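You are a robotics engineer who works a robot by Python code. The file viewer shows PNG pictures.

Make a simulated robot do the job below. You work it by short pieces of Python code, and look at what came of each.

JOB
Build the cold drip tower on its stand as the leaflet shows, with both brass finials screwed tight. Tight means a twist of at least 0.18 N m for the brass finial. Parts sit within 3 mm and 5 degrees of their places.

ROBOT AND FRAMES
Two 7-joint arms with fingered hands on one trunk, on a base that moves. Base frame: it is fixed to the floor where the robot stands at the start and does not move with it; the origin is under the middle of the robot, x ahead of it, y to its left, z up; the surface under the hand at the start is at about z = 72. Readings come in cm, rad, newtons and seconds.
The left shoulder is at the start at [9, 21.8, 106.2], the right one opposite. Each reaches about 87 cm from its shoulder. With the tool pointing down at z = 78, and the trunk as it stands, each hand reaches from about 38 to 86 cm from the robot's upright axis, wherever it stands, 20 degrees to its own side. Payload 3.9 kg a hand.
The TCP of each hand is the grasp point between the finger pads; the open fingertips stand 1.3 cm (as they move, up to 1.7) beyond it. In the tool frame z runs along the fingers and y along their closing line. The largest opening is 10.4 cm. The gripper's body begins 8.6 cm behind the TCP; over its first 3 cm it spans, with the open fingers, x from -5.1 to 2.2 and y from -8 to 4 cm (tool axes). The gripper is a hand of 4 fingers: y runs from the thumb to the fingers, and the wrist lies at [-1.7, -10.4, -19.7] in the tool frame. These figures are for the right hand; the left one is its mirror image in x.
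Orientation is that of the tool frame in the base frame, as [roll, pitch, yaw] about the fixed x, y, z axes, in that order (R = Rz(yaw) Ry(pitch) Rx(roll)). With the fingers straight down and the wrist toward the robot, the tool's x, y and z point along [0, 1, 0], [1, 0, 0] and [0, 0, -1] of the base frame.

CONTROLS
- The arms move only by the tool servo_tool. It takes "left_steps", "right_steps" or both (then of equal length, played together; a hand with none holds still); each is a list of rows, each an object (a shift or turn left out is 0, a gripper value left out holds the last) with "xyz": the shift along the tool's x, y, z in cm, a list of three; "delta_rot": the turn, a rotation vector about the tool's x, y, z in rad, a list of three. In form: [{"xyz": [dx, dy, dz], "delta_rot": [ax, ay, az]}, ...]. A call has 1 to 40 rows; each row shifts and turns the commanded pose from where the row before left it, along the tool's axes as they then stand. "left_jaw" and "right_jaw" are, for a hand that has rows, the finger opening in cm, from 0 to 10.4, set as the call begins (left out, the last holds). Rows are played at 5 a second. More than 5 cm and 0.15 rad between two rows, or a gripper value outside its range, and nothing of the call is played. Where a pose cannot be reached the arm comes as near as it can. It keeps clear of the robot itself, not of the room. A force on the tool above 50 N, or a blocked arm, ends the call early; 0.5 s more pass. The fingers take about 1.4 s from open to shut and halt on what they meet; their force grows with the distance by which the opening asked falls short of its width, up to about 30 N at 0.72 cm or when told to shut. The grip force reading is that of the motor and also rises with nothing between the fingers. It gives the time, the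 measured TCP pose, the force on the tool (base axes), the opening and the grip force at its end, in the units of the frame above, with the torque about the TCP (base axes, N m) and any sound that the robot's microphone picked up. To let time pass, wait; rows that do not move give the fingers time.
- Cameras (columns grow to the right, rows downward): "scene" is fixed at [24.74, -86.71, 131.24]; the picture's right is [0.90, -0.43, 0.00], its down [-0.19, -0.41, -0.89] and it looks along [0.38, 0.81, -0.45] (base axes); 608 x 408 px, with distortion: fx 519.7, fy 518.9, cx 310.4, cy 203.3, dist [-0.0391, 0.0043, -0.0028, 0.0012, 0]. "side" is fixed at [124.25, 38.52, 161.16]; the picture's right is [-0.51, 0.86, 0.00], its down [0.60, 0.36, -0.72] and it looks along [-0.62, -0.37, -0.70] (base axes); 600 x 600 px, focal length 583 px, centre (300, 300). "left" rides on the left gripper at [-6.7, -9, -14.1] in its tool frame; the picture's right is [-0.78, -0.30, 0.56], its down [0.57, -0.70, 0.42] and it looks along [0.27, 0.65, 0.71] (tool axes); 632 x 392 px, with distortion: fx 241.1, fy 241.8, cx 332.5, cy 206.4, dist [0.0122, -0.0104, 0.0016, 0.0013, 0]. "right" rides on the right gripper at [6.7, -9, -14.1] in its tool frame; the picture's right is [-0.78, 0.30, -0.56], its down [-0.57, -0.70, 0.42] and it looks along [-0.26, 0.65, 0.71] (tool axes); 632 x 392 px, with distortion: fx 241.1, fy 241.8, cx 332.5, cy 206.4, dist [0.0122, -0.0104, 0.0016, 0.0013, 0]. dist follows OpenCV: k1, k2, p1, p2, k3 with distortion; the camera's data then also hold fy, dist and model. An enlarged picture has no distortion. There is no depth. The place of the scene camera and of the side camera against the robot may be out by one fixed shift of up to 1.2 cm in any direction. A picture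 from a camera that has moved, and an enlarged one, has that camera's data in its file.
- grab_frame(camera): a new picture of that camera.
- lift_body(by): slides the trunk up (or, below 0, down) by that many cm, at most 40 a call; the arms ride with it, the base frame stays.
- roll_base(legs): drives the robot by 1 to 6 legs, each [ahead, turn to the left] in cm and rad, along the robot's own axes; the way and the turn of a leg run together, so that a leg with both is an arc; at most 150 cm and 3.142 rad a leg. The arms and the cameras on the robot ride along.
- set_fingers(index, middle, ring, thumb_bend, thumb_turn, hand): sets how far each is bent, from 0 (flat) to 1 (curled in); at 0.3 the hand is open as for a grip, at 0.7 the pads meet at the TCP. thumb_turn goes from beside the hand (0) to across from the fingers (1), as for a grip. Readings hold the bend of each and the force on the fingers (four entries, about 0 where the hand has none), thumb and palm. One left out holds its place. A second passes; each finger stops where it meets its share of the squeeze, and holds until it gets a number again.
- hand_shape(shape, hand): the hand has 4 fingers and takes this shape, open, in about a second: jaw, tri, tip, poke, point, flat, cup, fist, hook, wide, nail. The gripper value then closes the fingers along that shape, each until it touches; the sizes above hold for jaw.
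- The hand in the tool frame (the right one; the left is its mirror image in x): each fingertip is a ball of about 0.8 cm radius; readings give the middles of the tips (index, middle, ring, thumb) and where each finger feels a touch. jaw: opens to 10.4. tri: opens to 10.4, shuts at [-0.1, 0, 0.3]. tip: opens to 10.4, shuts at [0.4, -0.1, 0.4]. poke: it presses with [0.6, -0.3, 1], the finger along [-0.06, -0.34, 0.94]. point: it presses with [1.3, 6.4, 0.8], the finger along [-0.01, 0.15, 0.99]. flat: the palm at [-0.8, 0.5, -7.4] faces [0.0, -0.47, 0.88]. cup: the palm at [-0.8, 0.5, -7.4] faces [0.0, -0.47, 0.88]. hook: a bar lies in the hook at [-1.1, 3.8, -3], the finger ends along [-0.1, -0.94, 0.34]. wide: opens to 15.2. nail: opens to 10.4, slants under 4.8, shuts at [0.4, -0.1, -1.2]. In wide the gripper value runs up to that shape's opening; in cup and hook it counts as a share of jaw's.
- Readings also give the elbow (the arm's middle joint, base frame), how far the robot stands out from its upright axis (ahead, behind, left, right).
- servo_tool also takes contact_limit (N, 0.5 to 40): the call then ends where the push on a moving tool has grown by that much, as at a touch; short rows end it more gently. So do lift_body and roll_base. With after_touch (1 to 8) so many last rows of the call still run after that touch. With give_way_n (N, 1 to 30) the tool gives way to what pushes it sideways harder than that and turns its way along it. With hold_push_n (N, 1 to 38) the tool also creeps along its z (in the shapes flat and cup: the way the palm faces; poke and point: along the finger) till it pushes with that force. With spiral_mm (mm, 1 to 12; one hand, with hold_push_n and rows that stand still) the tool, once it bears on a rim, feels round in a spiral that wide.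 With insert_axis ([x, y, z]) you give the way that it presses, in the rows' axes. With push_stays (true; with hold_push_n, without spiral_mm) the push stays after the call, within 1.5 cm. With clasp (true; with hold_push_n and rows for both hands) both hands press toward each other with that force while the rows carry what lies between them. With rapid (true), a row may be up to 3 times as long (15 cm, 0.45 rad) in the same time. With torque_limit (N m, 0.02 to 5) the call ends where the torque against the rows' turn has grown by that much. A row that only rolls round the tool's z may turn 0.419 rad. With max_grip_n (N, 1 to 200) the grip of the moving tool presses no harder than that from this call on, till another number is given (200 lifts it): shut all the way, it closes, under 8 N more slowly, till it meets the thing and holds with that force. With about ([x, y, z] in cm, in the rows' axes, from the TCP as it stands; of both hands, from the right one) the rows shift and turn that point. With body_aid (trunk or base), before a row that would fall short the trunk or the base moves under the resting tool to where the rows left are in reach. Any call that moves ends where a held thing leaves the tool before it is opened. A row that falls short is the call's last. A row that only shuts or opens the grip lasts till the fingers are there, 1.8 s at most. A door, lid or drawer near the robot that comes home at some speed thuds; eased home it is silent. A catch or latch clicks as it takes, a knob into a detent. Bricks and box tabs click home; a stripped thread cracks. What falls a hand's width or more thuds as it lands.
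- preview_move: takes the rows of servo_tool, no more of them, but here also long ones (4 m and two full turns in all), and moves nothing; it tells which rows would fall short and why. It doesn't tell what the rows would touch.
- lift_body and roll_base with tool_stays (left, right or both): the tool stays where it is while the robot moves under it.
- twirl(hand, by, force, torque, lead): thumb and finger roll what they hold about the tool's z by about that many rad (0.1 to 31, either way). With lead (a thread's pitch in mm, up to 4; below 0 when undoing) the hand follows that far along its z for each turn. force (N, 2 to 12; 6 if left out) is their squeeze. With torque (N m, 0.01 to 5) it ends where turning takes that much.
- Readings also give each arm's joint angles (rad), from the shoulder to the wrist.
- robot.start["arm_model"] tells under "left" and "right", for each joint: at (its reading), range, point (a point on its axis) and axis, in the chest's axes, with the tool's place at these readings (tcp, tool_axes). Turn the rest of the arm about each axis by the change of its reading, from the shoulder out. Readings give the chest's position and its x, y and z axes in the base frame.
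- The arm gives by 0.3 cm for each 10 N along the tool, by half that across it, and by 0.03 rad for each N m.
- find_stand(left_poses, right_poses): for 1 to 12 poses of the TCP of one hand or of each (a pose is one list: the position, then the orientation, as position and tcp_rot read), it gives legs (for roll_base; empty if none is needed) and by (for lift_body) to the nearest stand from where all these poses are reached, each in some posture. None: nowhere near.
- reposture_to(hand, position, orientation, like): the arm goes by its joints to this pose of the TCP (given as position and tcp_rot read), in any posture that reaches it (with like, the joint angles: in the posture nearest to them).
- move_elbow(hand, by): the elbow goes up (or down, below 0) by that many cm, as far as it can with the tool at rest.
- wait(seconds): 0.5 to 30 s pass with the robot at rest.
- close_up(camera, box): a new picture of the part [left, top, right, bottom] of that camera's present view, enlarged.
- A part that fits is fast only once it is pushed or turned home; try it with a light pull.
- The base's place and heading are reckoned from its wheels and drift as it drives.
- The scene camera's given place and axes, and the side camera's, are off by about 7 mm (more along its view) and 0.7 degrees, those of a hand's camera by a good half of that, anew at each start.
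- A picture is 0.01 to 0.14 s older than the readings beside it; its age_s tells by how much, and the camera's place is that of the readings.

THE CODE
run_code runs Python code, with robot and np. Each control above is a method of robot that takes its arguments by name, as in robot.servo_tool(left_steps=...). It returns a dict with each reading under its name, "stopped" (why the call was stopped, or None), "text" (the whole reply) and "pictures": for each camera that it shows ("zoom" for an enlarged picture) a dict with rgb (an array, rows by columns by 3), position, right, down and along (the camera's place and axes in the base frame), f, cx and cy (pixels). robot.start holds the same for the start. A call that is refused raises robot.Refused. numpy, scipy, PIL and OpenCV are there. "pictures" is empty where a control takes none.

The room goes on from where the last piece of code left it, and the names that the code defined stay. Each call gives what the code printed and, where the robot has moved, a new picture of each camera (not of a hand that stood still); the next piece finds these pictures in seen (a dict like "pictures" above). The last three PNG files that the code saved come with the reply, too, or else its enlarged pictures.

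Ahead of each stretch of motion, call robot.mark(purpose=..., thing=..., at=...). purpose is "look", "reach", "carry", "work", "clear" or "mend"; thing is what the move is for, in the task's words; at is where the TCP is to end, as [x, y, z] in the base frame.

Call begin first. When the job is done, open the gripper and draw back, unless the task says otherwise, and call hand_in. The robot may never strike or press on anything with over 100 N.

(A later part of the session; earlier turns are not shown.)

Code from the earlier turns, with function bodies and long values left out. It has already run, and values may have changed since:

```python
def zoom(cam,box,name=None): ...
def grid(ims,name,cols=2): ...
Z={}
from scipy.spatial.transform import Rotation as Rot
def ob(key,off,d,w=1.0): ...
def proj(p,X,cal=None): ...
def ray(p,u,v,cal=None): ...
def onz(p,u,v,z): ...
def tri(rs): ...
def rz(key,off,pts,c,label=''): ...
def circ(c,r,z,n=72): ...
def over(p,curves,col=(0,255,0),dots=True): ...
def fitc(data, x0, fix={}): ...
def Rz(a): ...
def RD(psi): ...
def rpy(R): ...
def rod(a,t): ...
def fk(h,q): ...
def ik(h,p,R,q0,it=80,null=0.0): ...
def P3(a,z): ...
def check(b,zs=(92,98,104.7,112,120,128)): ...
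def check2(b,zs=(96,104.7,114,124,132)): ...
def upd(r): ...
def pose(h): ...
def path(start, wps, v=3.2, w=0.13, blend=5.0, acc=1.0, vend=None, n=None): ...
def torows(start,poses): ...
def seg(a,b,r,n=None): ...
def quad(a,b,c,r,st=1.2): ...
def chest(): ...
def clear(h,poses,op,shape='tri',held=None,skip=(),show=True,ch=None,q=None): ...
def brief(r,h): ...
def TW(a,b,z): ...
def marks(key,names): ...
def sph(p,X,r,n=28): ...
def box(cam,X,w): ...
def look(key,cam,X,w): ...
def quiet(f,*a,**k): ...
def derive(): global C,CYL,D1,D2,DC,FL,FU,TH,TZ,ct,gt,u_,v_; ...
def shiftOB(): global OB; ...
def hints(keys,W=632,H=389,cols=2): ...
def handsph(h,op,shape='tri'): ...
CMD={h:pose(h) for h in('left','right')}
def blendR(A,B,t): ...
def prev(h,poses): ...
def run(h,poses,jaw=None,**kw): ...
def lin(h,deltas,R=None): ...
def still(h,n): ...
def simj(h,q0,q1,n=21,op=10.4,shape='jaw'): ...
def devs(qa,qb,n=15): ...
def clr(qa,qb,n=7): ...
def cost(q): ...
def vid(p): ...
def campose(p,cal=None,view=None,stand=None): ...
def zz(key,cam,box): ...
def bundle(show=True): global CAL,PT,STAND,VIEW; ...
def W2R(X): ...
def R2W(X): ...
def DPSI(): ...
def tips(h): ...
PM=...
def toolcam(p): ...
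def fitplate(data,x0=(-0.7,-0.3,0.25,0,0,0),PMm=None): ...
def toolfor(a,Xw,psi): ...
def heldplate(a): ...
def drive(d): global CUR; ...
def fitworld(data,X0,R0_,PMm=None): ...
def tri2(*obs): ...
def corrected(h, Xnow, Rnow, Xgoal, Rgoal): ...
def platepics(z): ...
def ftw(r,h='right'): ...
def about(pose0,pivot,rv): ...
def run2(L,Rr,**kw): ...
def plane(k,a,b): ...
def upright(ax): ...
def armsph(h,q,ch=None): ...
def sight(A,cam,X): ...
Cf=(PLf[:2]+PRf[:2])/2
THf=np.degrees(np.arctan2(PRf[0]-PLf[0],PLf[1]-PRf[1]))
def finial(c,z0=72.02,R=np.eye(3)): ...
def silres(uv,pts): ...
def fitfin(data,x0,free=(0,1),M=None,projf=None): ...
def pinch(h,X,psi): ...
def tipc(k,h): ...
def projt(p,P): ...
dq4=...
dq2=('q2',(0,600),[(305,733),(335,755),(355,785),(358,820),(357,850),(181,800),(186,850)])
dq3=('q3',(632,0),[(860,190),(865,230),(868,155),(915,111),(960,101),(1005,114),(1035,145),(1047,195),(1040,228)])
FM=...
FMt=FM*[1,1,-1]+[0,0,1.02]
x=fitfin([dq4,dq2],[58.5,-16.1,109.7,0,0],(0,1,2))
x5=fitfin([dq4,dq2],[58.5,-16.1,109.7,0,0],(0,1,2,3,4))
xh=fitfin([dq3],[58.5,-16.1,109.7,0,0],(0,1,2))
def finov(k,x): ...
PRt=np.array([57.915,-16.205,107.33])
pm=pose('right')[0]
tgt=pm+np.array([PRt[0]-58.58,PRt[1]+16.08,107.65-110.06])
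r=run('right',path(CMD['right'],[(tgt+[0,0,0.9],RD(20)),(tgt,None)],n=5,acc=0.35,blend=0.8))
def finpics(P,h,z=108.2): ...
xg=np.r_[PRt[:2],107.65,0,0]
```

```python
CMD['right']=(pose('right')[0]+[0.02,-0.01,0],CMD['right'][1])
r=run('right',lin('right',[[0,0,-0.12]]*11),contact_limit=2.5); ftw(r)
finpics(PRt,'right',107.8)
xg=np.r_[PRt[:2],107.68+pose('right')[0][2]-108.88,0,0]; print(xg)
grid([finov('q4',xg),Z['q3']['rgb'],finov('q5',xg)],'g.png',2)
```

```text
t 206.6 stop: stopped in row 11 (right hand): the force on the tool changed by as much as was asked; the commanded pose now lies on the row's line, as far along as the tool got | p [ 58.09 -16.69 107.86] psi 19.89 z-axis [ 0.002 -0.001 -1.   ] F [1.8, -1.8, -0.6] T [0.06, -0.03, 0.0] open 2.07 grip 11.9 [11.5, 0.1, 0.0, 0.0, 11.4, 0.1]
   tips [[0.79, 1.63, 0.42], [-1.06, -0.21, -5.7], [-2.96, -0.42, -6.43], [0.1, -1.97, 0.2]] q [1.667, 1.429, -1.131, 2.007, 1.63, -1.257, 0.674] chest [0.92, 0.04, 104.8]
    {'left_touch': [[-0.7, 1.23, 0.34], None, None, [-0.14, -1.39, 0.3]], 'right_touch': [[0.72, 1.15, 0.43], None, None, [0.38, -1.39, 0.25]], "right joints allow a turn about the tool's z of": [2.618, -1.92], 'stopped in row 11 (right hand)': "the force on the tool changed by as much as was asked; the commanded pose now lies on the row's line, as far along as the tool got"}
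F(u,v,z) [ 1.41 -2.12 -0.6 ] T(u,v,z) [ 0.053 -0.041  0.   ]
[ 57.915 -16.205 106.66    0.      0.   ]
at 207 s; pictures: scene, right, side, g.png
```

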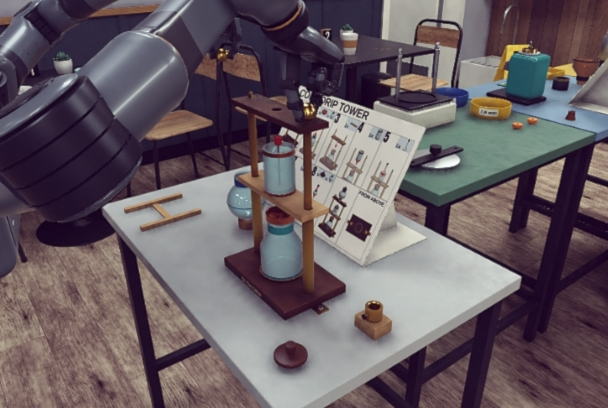

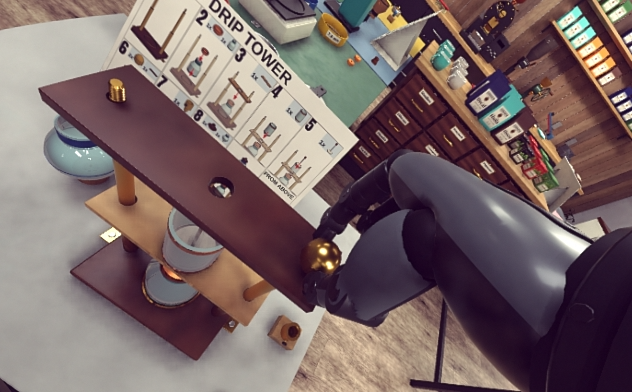

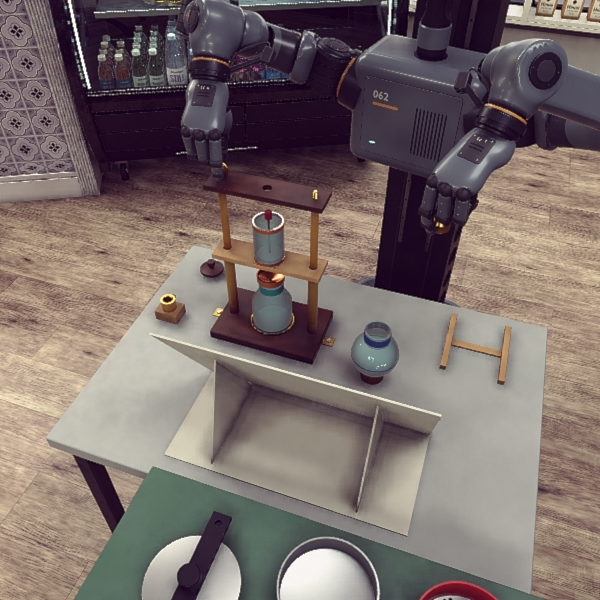

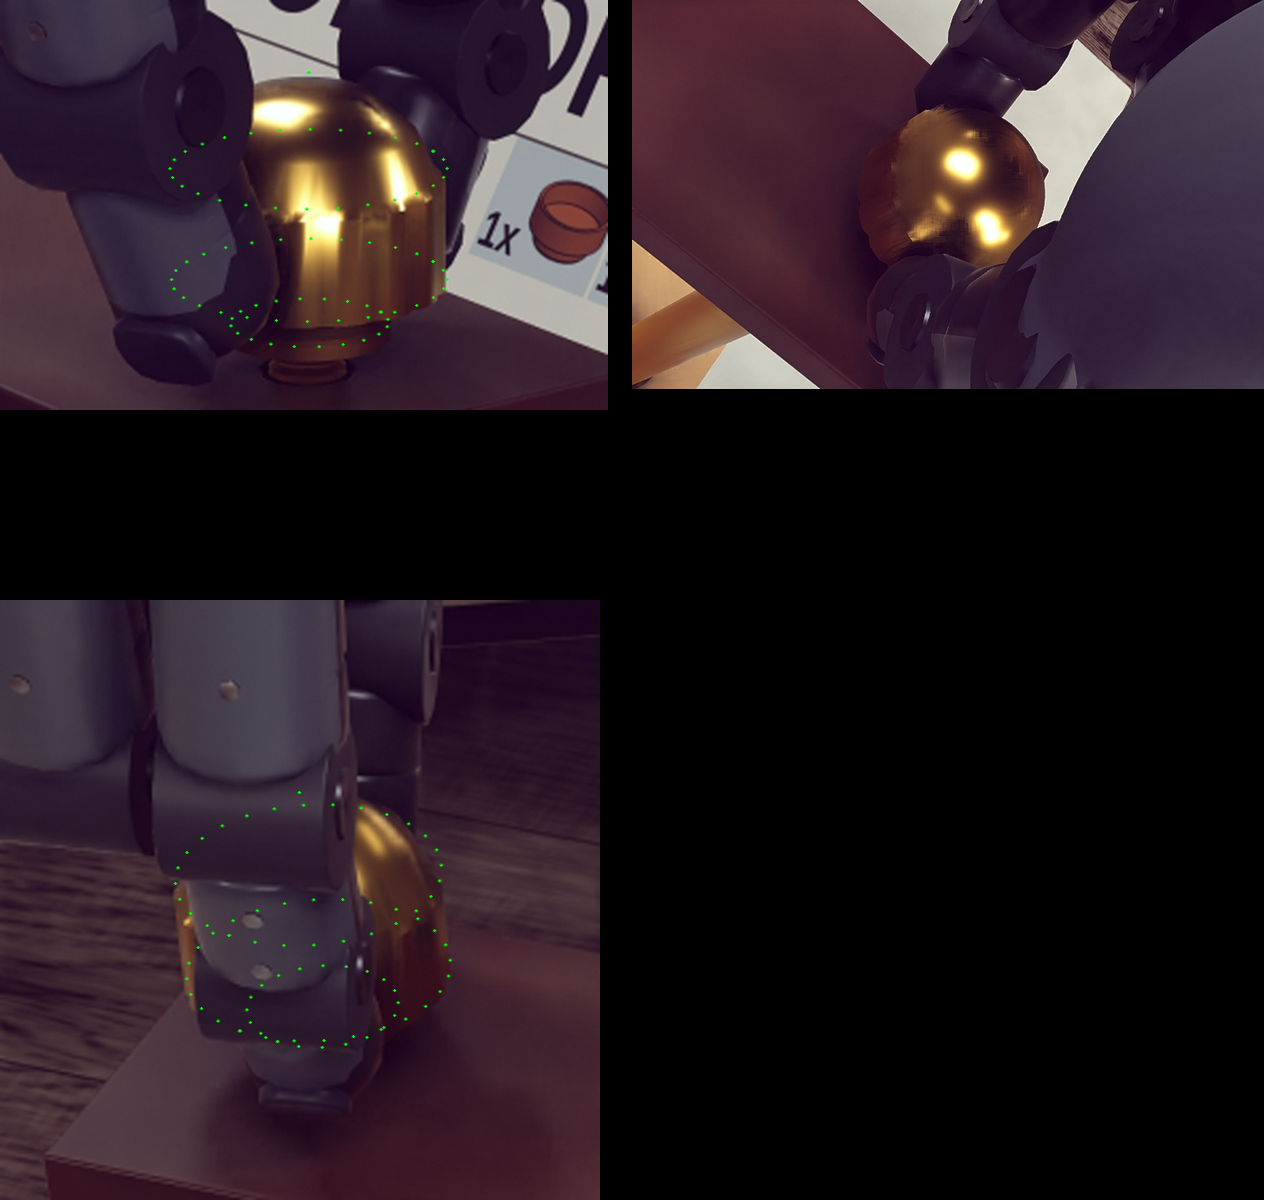

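```python
robot.mark(purpose='work',thing='right brass finial',at=list(pose('right')[0]-[0,0,0.4]))
r=upd(robot.twirl(hand='right',by=28,lead=1.15,torque=0.26)); brief(r,'right'); ftw(r)
print(r['text'][:200]); print([l for l in r['text'].split('\n') if 'twirl' in l or 'roll' in l or 'sound' in l or 'stop' in l])
CMD['right']=pose('right')
finpics(PRt,'right',107.4)
xg=np.r_[PRt[:2],106.1,0,0]
grid([finov('q4',xg),Z['q3']['rgb'],finov('q5',xg)],'g.png',2)
```

```text
t 287.6 stop: None | p [ 58.44 -16.79 107.59] psi -124.84 z-axis [-0.002 -0.009 -1.   ] F [-0.2, -0.2, 0.5] T [0.0, -0.03, 0.02] open 3.11 grip 0.1 [0.0, 0.1, 0.1, 0.0, 0.0, 0.0]
   tips [[0.89, 2.33, 0.42], [-1.14, -0.42, -4.57], [-2.95, -0.68, -5.44], [0.04, -2.42, 0.27]] q [2.386, 0.515, -2.299, 1.11, 2.463, -2.014, 2.707] chest [0.86, 0.11, 104.87]
    {'left_mean force': [-0.15, 0.18, -0.96], 'left_touch': [[-0.74, 1.18, 0.42], None, None, [-0.18, -1.39, 0.3]], 'right_mean force': [0.69, -0.4, -0.01], 'fingers rolled': 10.472, 'strokes': 10}
F(u,v,z) [ 0.6  -0.53 -0.01] T(u,v,z) [-0.006 -0.029  0.02 ]
time_s: 287.6
left_position: [56.12, 22.31, 110.02]
left_tcp_rot: [-3.141, 0.002, 1.317]
left_ft_force: [0.7, -0.2, -1.2]
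left_mean force: [-0.15, 0.18, -0.96]
left_torque: [0.03, 0.03, 0.02]
left_ope
['fingers rolled: 10.472']
at 288 s; pictures: scene, right, side, g.png
```

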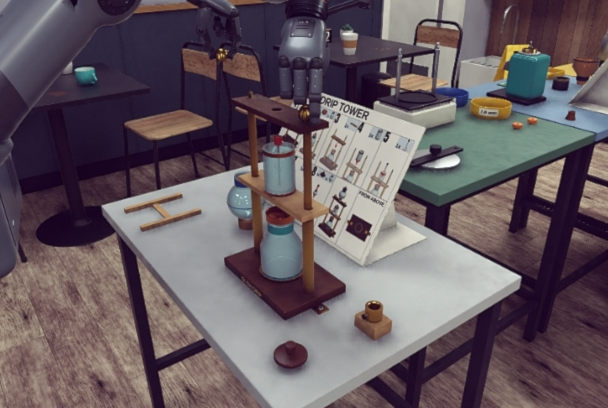

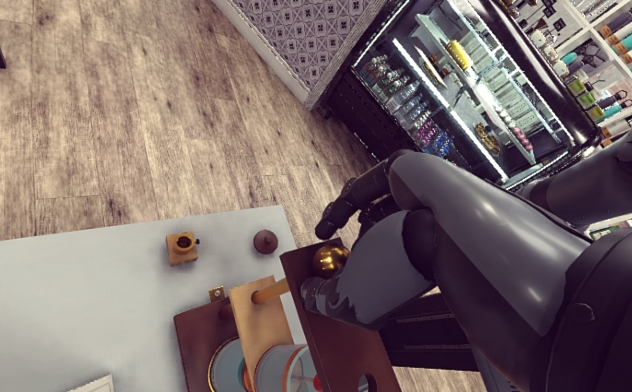

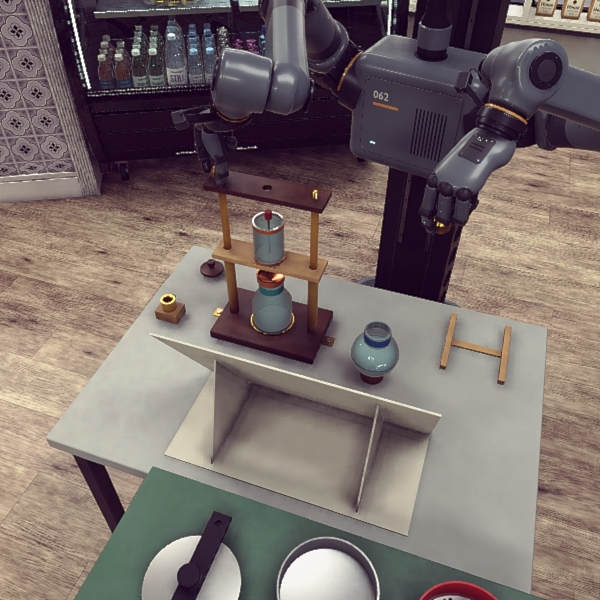

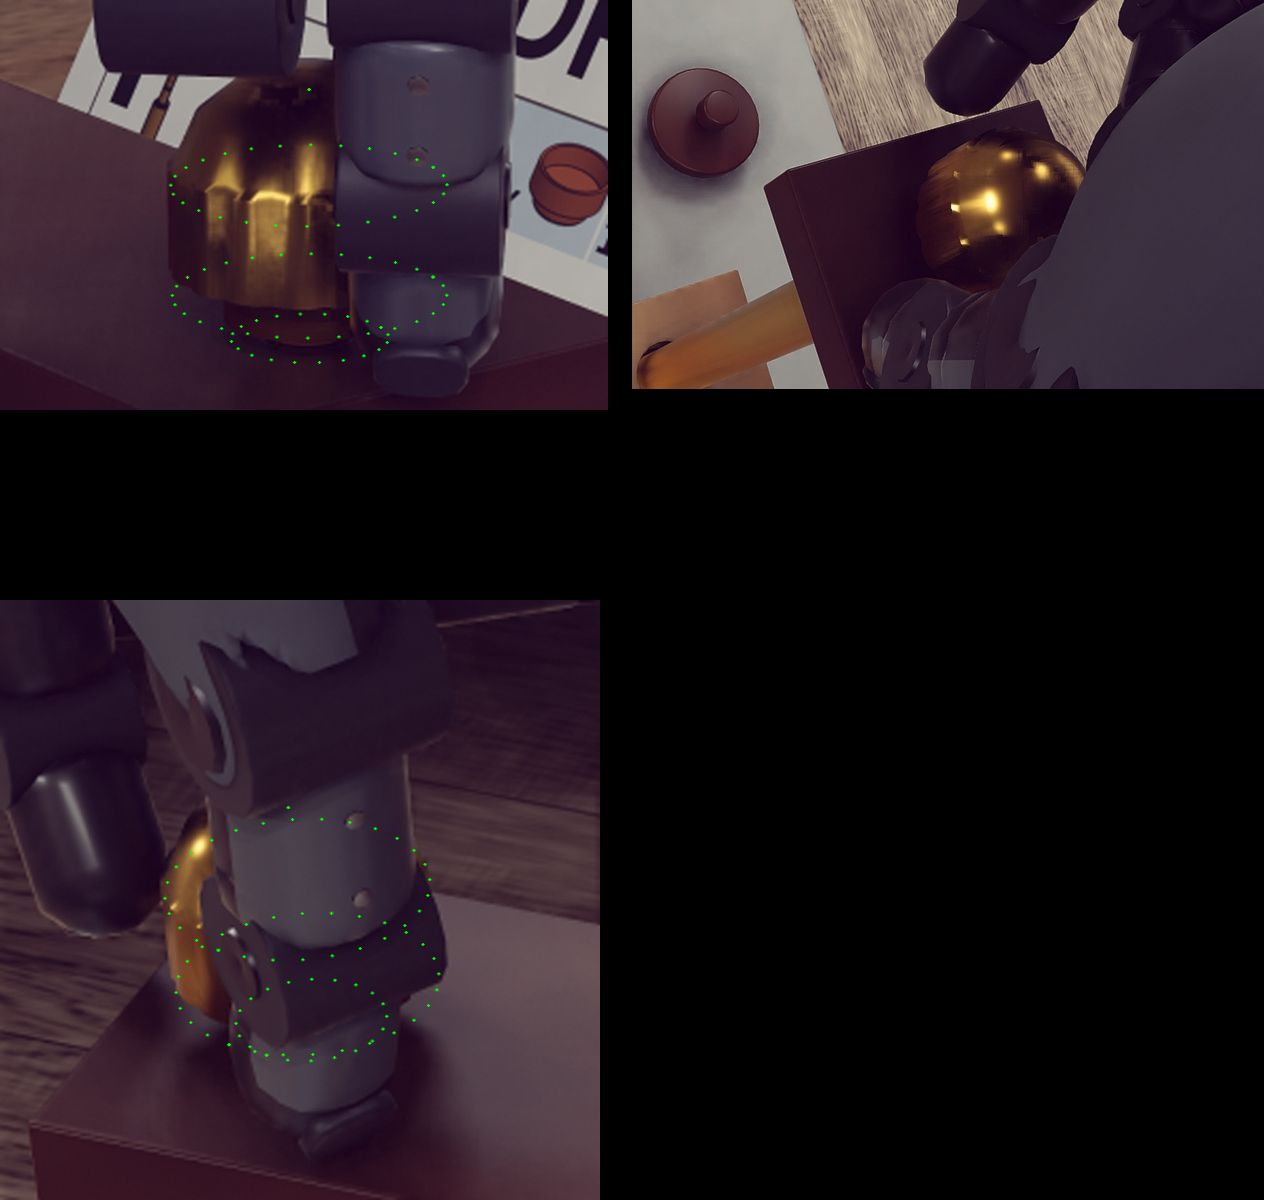

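```python
print(r['text'])
p,R=pose('right'); print('finial in tool frame',R.T@(W2R(P3(PRt,107.3))-p))
```

```text
time_s: 287.6
left_position: [56.12, 22.31, 110.02]
left_tcp_rot: [-3.141, 0.002, 1.317]
left_ft_force: [0.7, -0.2, -1.2]
left_mean force: [-0.15, 0.18, -0.96]
left_torque: [0.03, 0.03, 0.02]
left_opening: 2.22
left_grasp_force: 12.2
left_shape: tip
left_bend: [0.63, 1.0, 1.0, 0.61, 1.0]
left_finger forces: [10.0, 0.1, 0.0, 0.1, 9.8, 0.1]
left_fingertips: [[-0.75, 1.73, 0.37], [1.05, -0.17, -5.69], [2.99, -0.37, -6.52], [-0.03, -1.95, 0.32]]
left_touch: [[-0.74, 1.18, 0.42], -, -, [-0.18, -1.39, 0.3]]
left_joint angles: [1.447, 1.536, -0.827, 2.028, 1.642, -1.398, 0.665]
left_elbow: [22.08, 46.91, 114.88]
right_position: [58.44, -16.79, 107.59]
right_tcp_rot: [3.133, -0.004, -0.608]
right_ft_force: [-0.2, -0.2, 0.5]
right_mean force: [0.69, -0.4, -0.01]
right_torque: [0.0, -0.03, 0.02]
right_opening: 3.11
right_grasp_force: 0.1
right_shape: tip
right_bend: [0.59, 0.93, 0.95, 0.58, 1.0]
right_finger forces: [0.0, 0.1, 0.1, 0.0, 0.0, 0.0]
right_fingertips: [[0.89, 2.33, 0.42], [-1.14, -0.42, -4.57], [-2.95, -0.68, -5.44], [0.04, -2.42, 0.27]]
right_joint angles: [2.386, 0.515, -2.299, 1.11, 2.463, -2.014, 2.707]
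right_elbow: [29.82, -19.46, 128.13]
trunk travel left (down, up): [-50.0, 44.0]
robot x, y, heading: [0.86, 0.07, -0.006]
stands out: [71.3, 23.5, 53.9, 27.8]
chest position: [0.86, 0.11, 104.87]
chest axes: [[1.0, -0.007, -0.0002], [0.007, 1.0, -0.0001], [0.0002, 0.0001, 1.0]]
fingers rolled: 10.472
strokes: 10
finial in tool frame [-0.686 -0.113  0.286]
at 288 s; pictures: none, as the robot has not moved
```

```python
dq3=('q3',(632,0),[(917,235),(921,195),(930,170),(965,141),(1000,128),(1045,133),(1078,160),(945,278),(985,291)])
xt=fitfin([dq3],[-0.69,-0.11,0.4,0,0],(0,1,2),FMt,projt); xt2=fitfin([dq3],[-0.69,-0.11,0.45,0,0],(0,1),FMt,projt)
dq4=('q4',(0,0),[(167,170),(167,220),(168,262),(190,110),(230,80),(260,343),(300,347)])
x=fitfin([dq4],[57.915,-16.205,106.3,0,0],(2,))
print(W2R(PRt)); p,R=pose('right'); print(p+R@xt[:3],p+R@xt2[:3])
AX={'right':np.array([57.94,-16.40])}
CEN={'right':np.array([0.39,-0.09,0]),'left':np.array([-0.39,-0.09,0])}
def axpose(h,psi,z):
    R=RD(psi); return P3(AX[h],z)-R@CEN[h],R
pp=[axpose('right',a,107.57) for a in np.linspace(-124.8,85,27)]
prev('right',pp); clear('right',pp,4.3,'tip')
```

```text
base [-1.083  0.764  1.236] tilt deg [0. 0.] rms 3.25
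base [-0.773  0.311  0.45 ] tilt deg [0. 0.] rms 4.76
base [ 57.915 -16.205 106.309] tilt deg [0. 0.] rms 5.6
[ 57.941 -16.308 107.33 ]
[ 57.113 -16.81  106.356] [ 57.627 -16.608 107.14 ]
preview: every row is in reach
27 rows; near: {('hand', 'PR'): (1.3, 7), ('hand', 'top'): (0.1, 26)} | joint margin 0.00 err 0.28 arm low 100 q [ 1.569  1.194 -0.951  1.498  2.223 -1.511 -0.682]
at 288 s; pictures: scene, side
```

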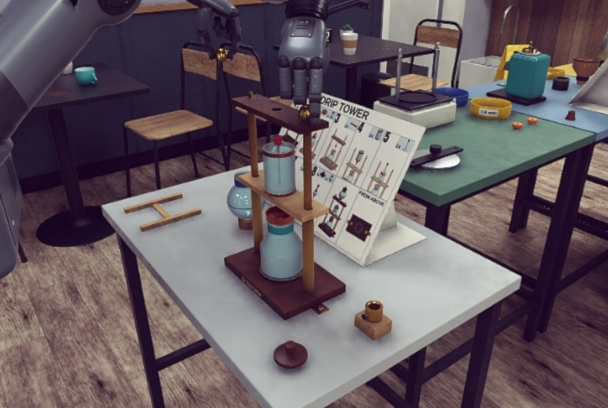

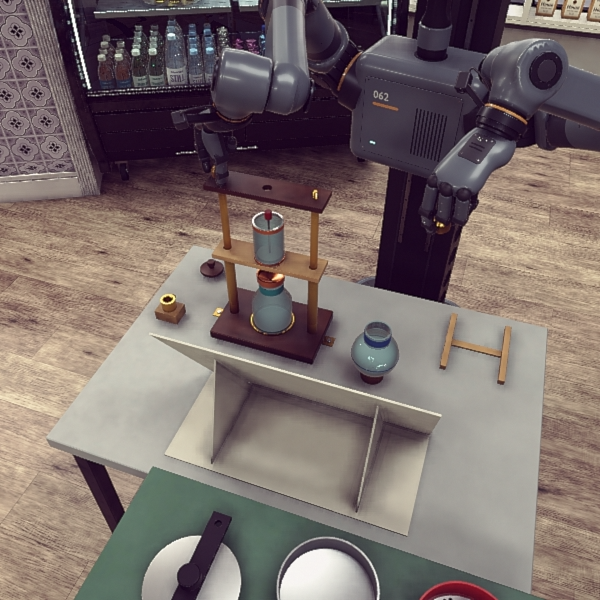

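```python
zz('q3','right',[270,215,380,300]); 
xg=np.r_[PRt[:2],106.3,0,0]
im=finov('q3',xg)
Rtp=RD(THf+0.3); crn=np.array([P3(Cf,106.1)+Rtp@np.array(PM[n]) for n in('fl','fr','frb','flb')])
Z['q3o']=dict(Z['q3'],rgb=im)
grid([over('q3o',[crn],(255,0,0)),Z['q3']['rgb']],'g.png',2)
```

```text
at 288 s; pictures: g.png
```

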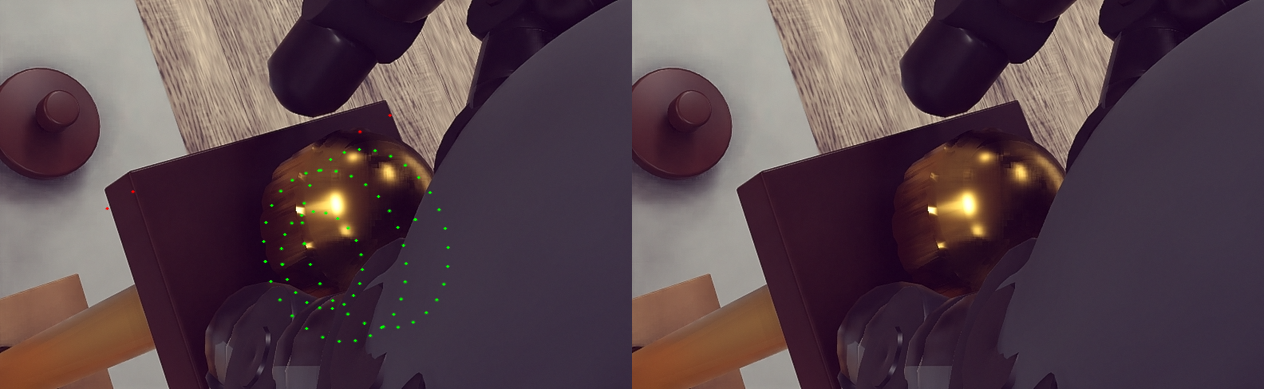

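```python
AXD={'right':[(20,57.94,-16.40),(-125,57.64,-16.58)],'left':[]}
def axis(h,psi):
    D=np.array(AXD[h]); a=np.radians(D[:,0]); z=D[:,1]+1j*D[:,2]
    M=np.c_[np.ones(len(a)),np.exp(1j*a)]; M=np.vstack([M,[0,0.15]]); c=np.linalg.lstsq(M,np.r_[z,0],rcond=None)[0]
    w=c[0]+c[1]*np.exp(1j*np.radians(psi)); return np.array([w.real,w.imag])
def axpose(h,psi,z):
    R=RD(psi); return P3(axis(h,psi),z)-R@CEN[h],R
def psis(a,b,w=0.14,acc=0.05):
    S=abs(np.radians(b-a)); N=1
    while True:
        k=np.arange(N); sp=np.minimum(w,np.minimum(acc*(k+1),acc*(N-k)))
        if sp.sum()>=S: break
        N+=1
    return a+(b-a)*np.cumsum(sp)/sp.sum()
print([(a,axis('right',a)) for a in(-125,-80,-30,20,70)])
ps=psis(-124.8,70); p0=pose('right')[0]; pp=[]
for i,a in enumerate(ps):
    q_,R=axpose('right',a,107.62); f=max(0,1-(i+1)/4)
    pp.append((q_+f*(p0-axpose('right',-124.8,107.62)[0]),R))
print(len(pp)); prev('right',pp)
r=run('right',[CMD['right']]+pp,jaw=4.4,contact_limit=8); ftw(r)
finpics(PRt,'right',107.4); zz('q3','right',[262,220,382,294])
grid([finov('q4',xg),Z['q3']['rgb'],Z['g1b']['rgb']],'g.png',2)
```

```text
[(-125, array([ 57.642, -16.579])), (-80, array([ 57.773, -16.624])), (-30, array([ 57.908, -16.551])), (20, array([ 57.938, -16.401])), (70, array([ 57.843, -16.281]))]
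27
preview: every row is in reach
t 294.0 stop: None | p [ 58.13 -16.32 107.37] psi 70.03 z-axis [ 0.009  0.005 -1.   ] F [0.2, -0.8, 0.4] T [-0.01, 0.02, 0.01] open 4.33 grip 0.0 [0.1, 0.0, 0.0, 0.0, 0.1, 0.0]
   tips [[0.92, 2.9, 0.4], [-1.14, -0.42, -4.57], [-2.95, -0.68, -5.44], [-0.02, -3.01, 0.27]] q [2.098, 1.339, -1.674, 1.627, 2.452, -1.161, -0.593] chest [0.91, 0.12, 104.6]
    {'left_touch': [[-0.69, 1.11, 0.31], None, None, [-0.22, -1.39, 0.32]], "right joints allow a turn about the tool's z of": [3.491, -1.222]}
F(u,v,z) [ 0.04 -0.82  0.4 ] T(u,v,z) [-0.006  0.022  0.01 ]
at 294 s; pictures: scene, right, side, g.png
```

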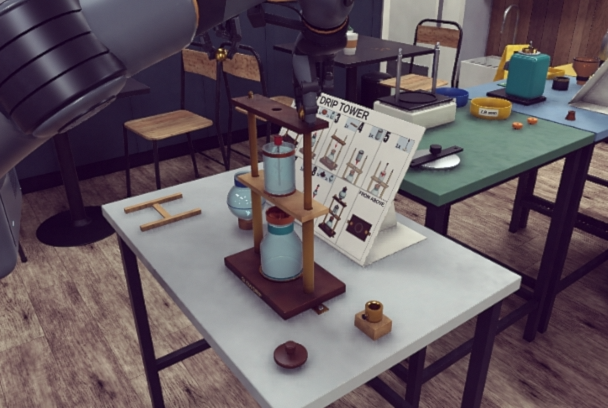

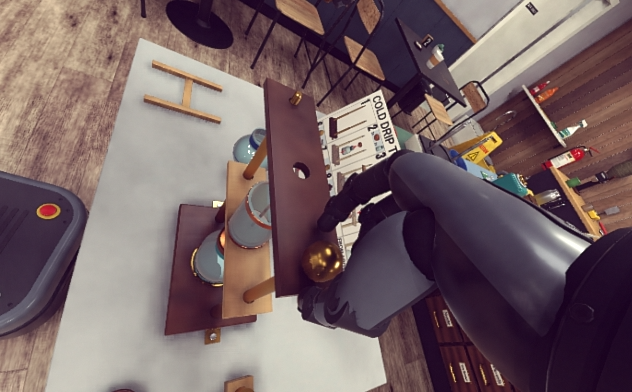

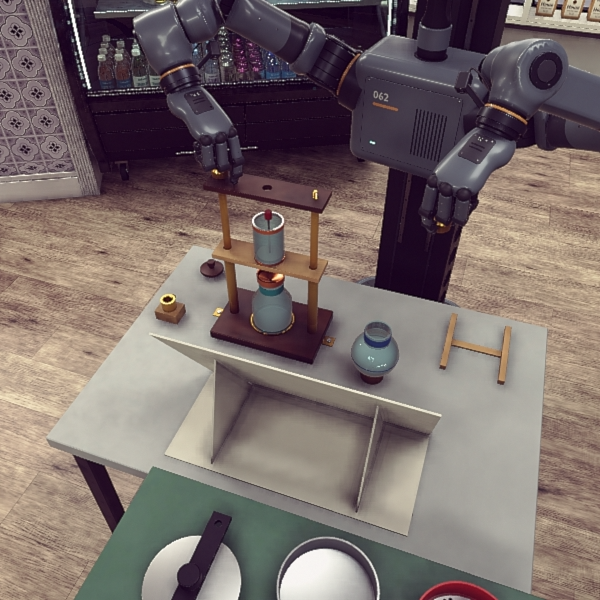

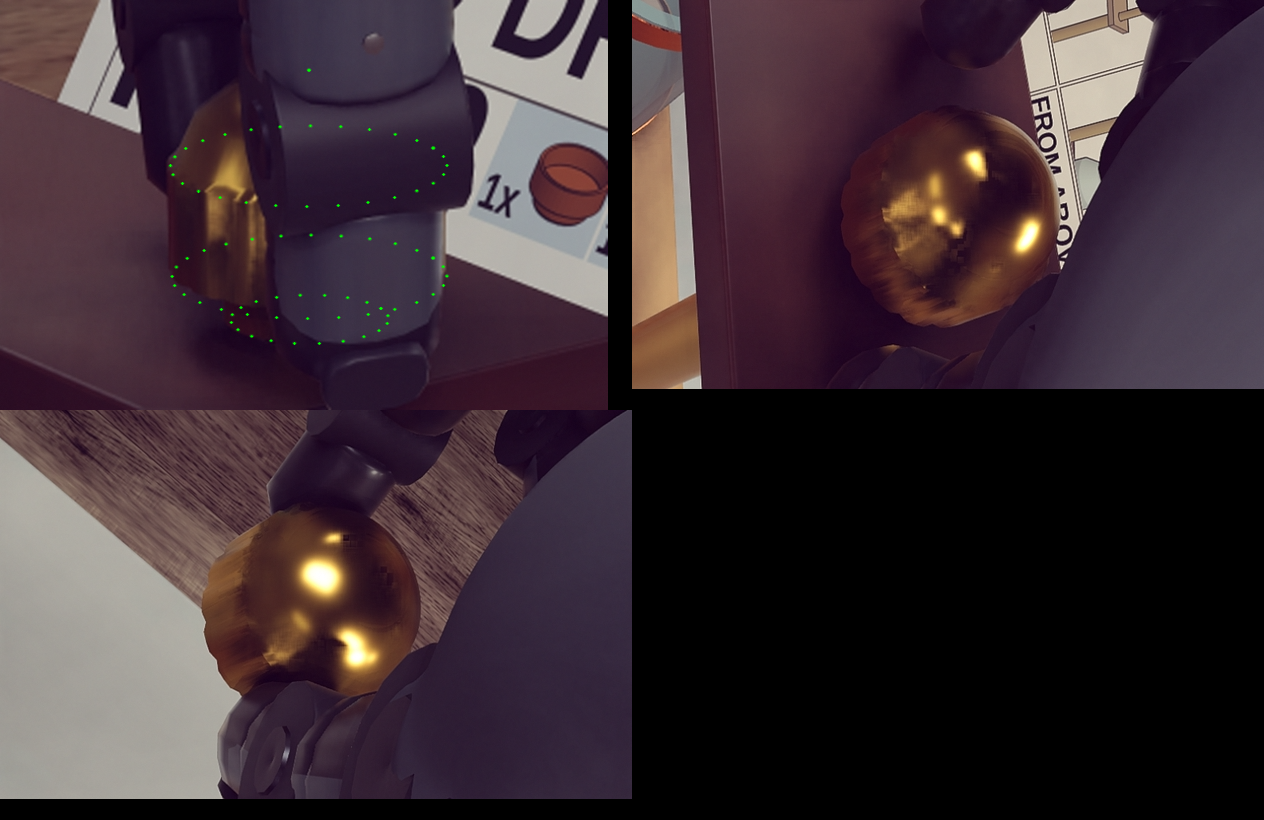

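```python
dq3=('q3',(632,0),[(841,220),(846,177),(858,152),(920,111),(950,105),(1000,113),(1040,150),(1058,200),(1055,258),(1000,312),(945,326),(910,322),(872,293),(850,255)])
xt=fitfin([dq3],[0.4,-0.1,0.2,0,0],(0,1,2),FMt,projt)
p,R=pose('right'); print(p+R@xt[:3], 'knurl middle in the world',106.31+1.02)
print(over.__name__); grid([over('q4',tipc('q4','right')),over('q5',tipc('q5','right'))],'g.png',2)
```

```text
base [ 0.231 -0.279  0.128] tilt deg [0. 0.] rms 2.03
[ 57.819 -16.502 107.239] knurl middle in the world 107.33
over
at 294 s; pictures: g.png
```

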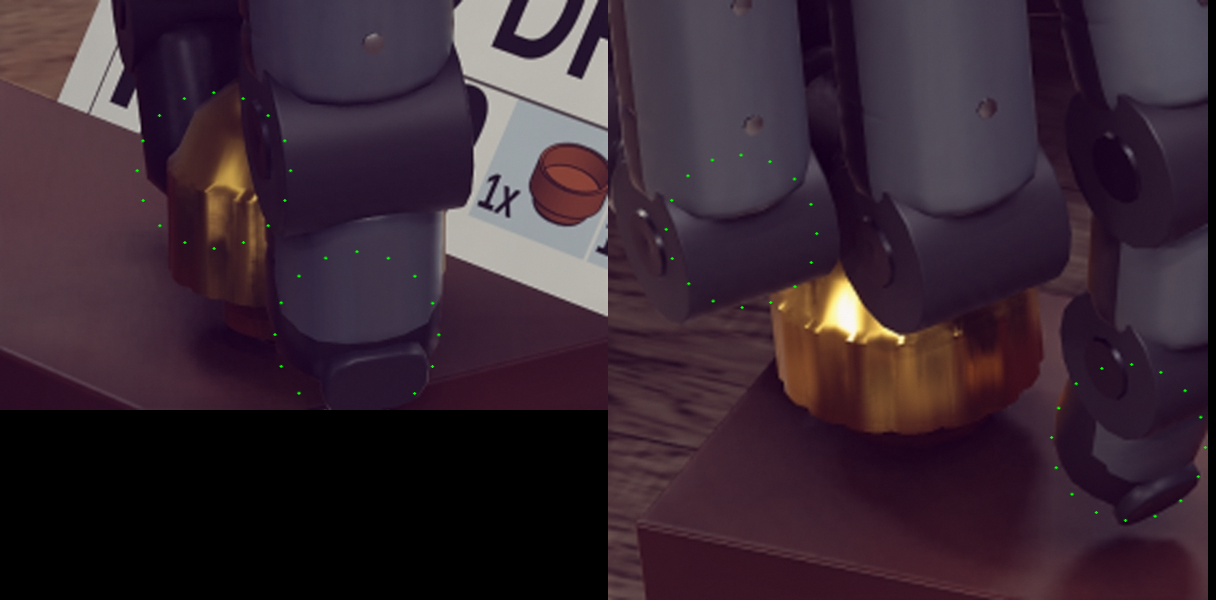

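```python
AXD['right']=[(-125,57.66,-16.57),(20,57.90,-16.43),(70,57.84,-16.48)]
def axis(h,psi):
    D=np.array(sorted(AXD[h])); return np.array([np.interp(psi,D[:,0],D[:,1]),np.interp(psi,D[:,0],D[:,2])])
CMD['right']=pose('right')
t0=axpose('right',70,107.6)
r=run('right',path(CMD['right'],[t0],n=2)+[t0]*2,jaw=0,max_grip_n=12); ftw(r)
pp=[axpose('right',a,107.6-0.125*(70-a)/360) for a in psis(70,-80)]
r=run('right',pp,torque_limit=0.24); ftw(r)
finpics(PRt,'right',107.4); zz('q3','right',[262,220,382,294])
xg=np.r_[PRt[:2],106.1,0,0]
grid([finov('q4',xg),Z['q3']['rgb'],finov('q5',xg)],'g.png',2)
```

```text
t 295.2 stop: None | p [ 58.32 -16.53 107.76] psi 69.97 z-axis [-0.001 -0.001 -1.   ] F [0.5, 0.3, 1.0] T [-0.01, -0.02, -0.05] open 2.47 grip 11.6 [1.5, 0.0, 0.0, 0.0, 1.0, 0.1]
   tips [[0.87, 1.99, 0.36], [-1.14, -0.42, -4.57], [-2.95, -0.68, -5.44], [-0.01, -2.08, 0.25]] q [2.096, 1.326, -1.67, 1.6, 2.457, -1.185, -0.597] chest [0.89, 0.1, 104.6]
    {'left_mean force': [0.22, 0.22, -1.07], 'left_touch': [[-0.73, 1.19, 0.38], None, None, [-0.16, -1.48, 0.26]], 'right_mean force': [-0.33, 0.07, 0.06], 'right_touch': [[0.75, 1.26, 0.39], None, None, [0.01, -1.34, 0.36]], "right joints allow a turn about the tool's z of": [3.491, -1.222]}
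F(u,v,z) [-0.31  0.13  0.06] T(u,v,z) [-0.014 -0.018 -0.05 ]
t 299.8 stop: None | p [ 57.39 -16.68 107.66] psi -80.15 z-axis [ 0.002 -0.    -1.   ] F [-0.1, -0.3, 0.8] T [-0.05, 0.02, 0.05] open 2.03 grip 11.9 [10.8, 0.1, 0.0, 0.0, 10.4, 0.0]
   tips [[0.75, 1.68, 0.43], [-1.12, -0.32, -5.76], [-3.04, -0.42, -6.4], [0.05, -2.05, 0.21]] q [2.478, 0.852, -2.105, 1.663, 2.007, -1.742, 2.279] chest [0.88, 0.13, 104.63]
    {'left_touch': [[-0.74, 1.06, 0.44], None, None, [-0.18, -1.42, 0.28]], 'right_touch': [[0.8, 1.07, 0.41], None, None, [-0.04, -1.46, 0.25]], "right joints allow a turn about the tool's z of": [0.873, -3.84]}
F(u,v,z) [-0.16 -0.27  0.8 ] T(u,v,z) [-0.045  0.029  0.05 ]
at 300 s; pictures: scene, right, side, g.png
```

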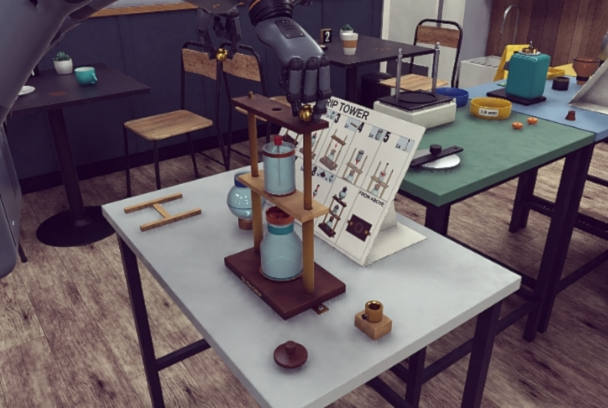

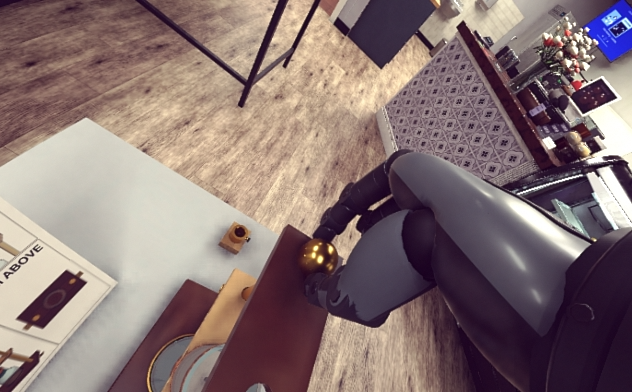

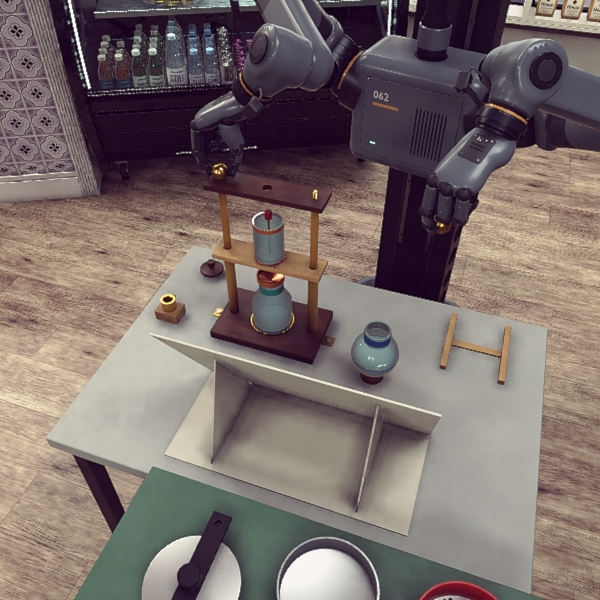

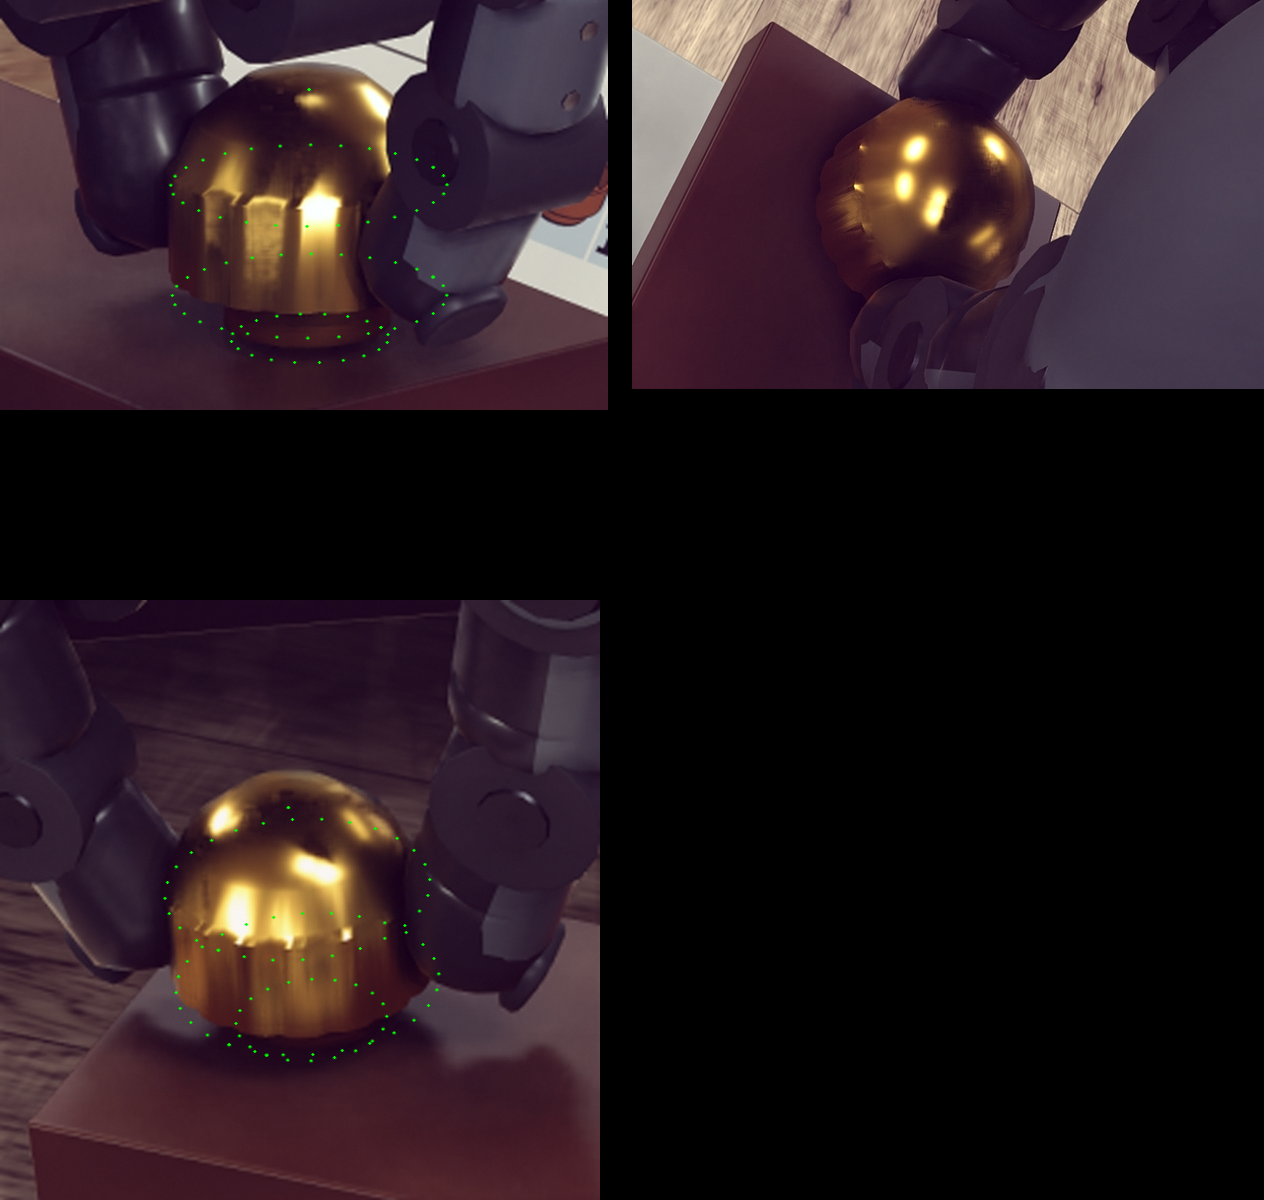

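```python
def psi_of(h): R=CMD[h][1]; return np.degrees(np.arctan2(R[1,1],R[0,1]))
def back(h,a,z,op=4.0):
    a0=psi_of(h); ps=psis(a0,a,w=0.148,acc=0.06); p0=CMD[h][0]; d=p0-axpose(h,a0,z)[0]; pp=[CMD[h]]*2
    for i,x in enumerate(ps):
        q_,R=axpose(h,x,z); pp.append((q_+max(0,1-(i+1)/4)*d,R))
    r=run(h,pp,jaw=op); return r
def stroke(h,b,z,tl=0.24,grip=12,w=0.14):
    a=psi_of(h); t0=axpose(h,a,z); CMD[h]=(pose(h)[0],CMD[h][1])
    pp=[t0]*4+[axpose(h,x,z-0.125*(a-x)/360) for x in psis(a,b,w=w)]
    r=run(h,pp,jaw=0,max_grip_n=grip,torque_limit=tl); ftw(r,h); return r
for k in range(2):
    back('right',72,107.55)
    r=stroke('right',-100,107.52)
    if r['stopped']: break
finpics(PRt,'right',107.4); zz('q3','right',[262,220,382,294])
grid([finov('q4',xg),Z['q3']['rgb'],finov('q5',xg)],'g.png',2)
```

```text
t 305.7 stop: None | p [ 58.41 -16.54 107.75] psi 71.98 z-axis [-0.001 -0.001 -1.   ] F [0.3, 0.4, 0.2] T [0.02, 0.0, -0.01] open 4.01 grip 0.1 [0.0, 0.0, 0.0, 0.0, 0.0, 0.0]
   tips [[0.91, 2.74, 0.45], [-1.11, -0.38, -4.6], [-2.98, -0.65, -5.39], [0.02, -2.89, 0.3]] q [2.072, 1.318, -1.642, 1.583, 2.464, -1.208, -0.63] chest [0.9, 0.15, 104.74]
    {'left_touch': [[-0.7, 1.07, 0.33], None, None, [-0.17, -1.39, 0.31]], "right joints allow a turn about the tool's z of": [3.491, -1.047]}
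t 311.7 stop: None | p [ 57.65 -16.45 107.38] psi -100.43 z-axis [ 0.012 -0.002 -1.   ] F [10.5, 0.5, 1.2] T [0.02, -0.04, 0.0] open 2.0 grip 12.2 [14.3, 0.1, 0.0, 0.1, 12.9, 0.1]
   tips [[0.82, 1.45, 0.35], [-1.1, -0.25, -5.79], [-3.03, -0.42, -6.33], [0.05, -2.15, 0.28]] q [2.445, 0.721, -2.143, 1.464, 2.183, -1.871, 2.512] chest [0.93, 0.08, 104.69]
    {'left_touch': [[-0.7, 1.26, 0.31], None, None, [-0.21, -1.28, 0.32]], 'right_touch': [[0.4, 1.14, 0.35], None, None, [0.02, -1.51, 0.36]], "right joints allow a turn about the tool's z of": [0.524, -4.189]}
F(u,v,z) [10.4  -1.56  1.2 ] T(u,v,z) [ 0.012 -0.043  0.   ]
t 319.2 stop: None | p [ 57.96 -16.53 107.52] psi 71.92 z-axis [-0.005  0.    -1.   ] F [-0.3, -0.5, 0.5] T [-0.01, -0.02, 0.01] open 3.97 grip 0.1 [0.1, 0.0, 0.0, 0.0, 0.0, 0.1]
   tips [[0.98, 2.55, 0.43], [-1.05, -0.45, -4.59], [-2.99, -0.7, -5.35], [-0.02, -2.86, 0.32]] q [2.072, 1.326, -1.641, 1.597, 2.466, -1.206, -0.625] chest [0.82, 0.12, 104.65]
    {'left_touch': [[-0.71, 1.18, 0.37], None, None, [-0.15, -1.34, 0.31]], "right joints allow a turn about the tool's z of": [3.491, -1.047]}
t 325.3 stop: None | p [ 57.45 -16.44 107.54] psi -100.20 z-axis [-0.006 -0.001 -1.   ] F [2.9, 0.1, 0.3] T [0.0, 0.01, 0.05] open 2.01 grip 11.8 [10.8, 0.0, 0.0, 0.0, 11.7, 0.0]
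   tips [[0.76, 1.58, 0.45], [-1.11, -0.17, -5.84], [-2.95, -0.48, -6.38], [-0.01, -2.02, 0.3]] q [2.447, 0.714, -2.149, 1.454, 2.194, -1.88, 2.496] chest [0.91, 0.23, 104.53]
    {'left_touch': [[-0.67, 1.29, 0.4], None, None, [-0.16, -1.29, 0.29]], 'right_touch': [[0.85, 1.1, 0.48], None, None, [0.05, -1.45, 0.31]], "right joints allow a turn about the tool's z of": [0.524, -4.189]}
F(u,v,z) [ 2.86 -0.47  0.3 ] T(u,v,z) [0.002 0.01  0.05 ]
at 325 s; pictures: scene, right, side, g.png
```

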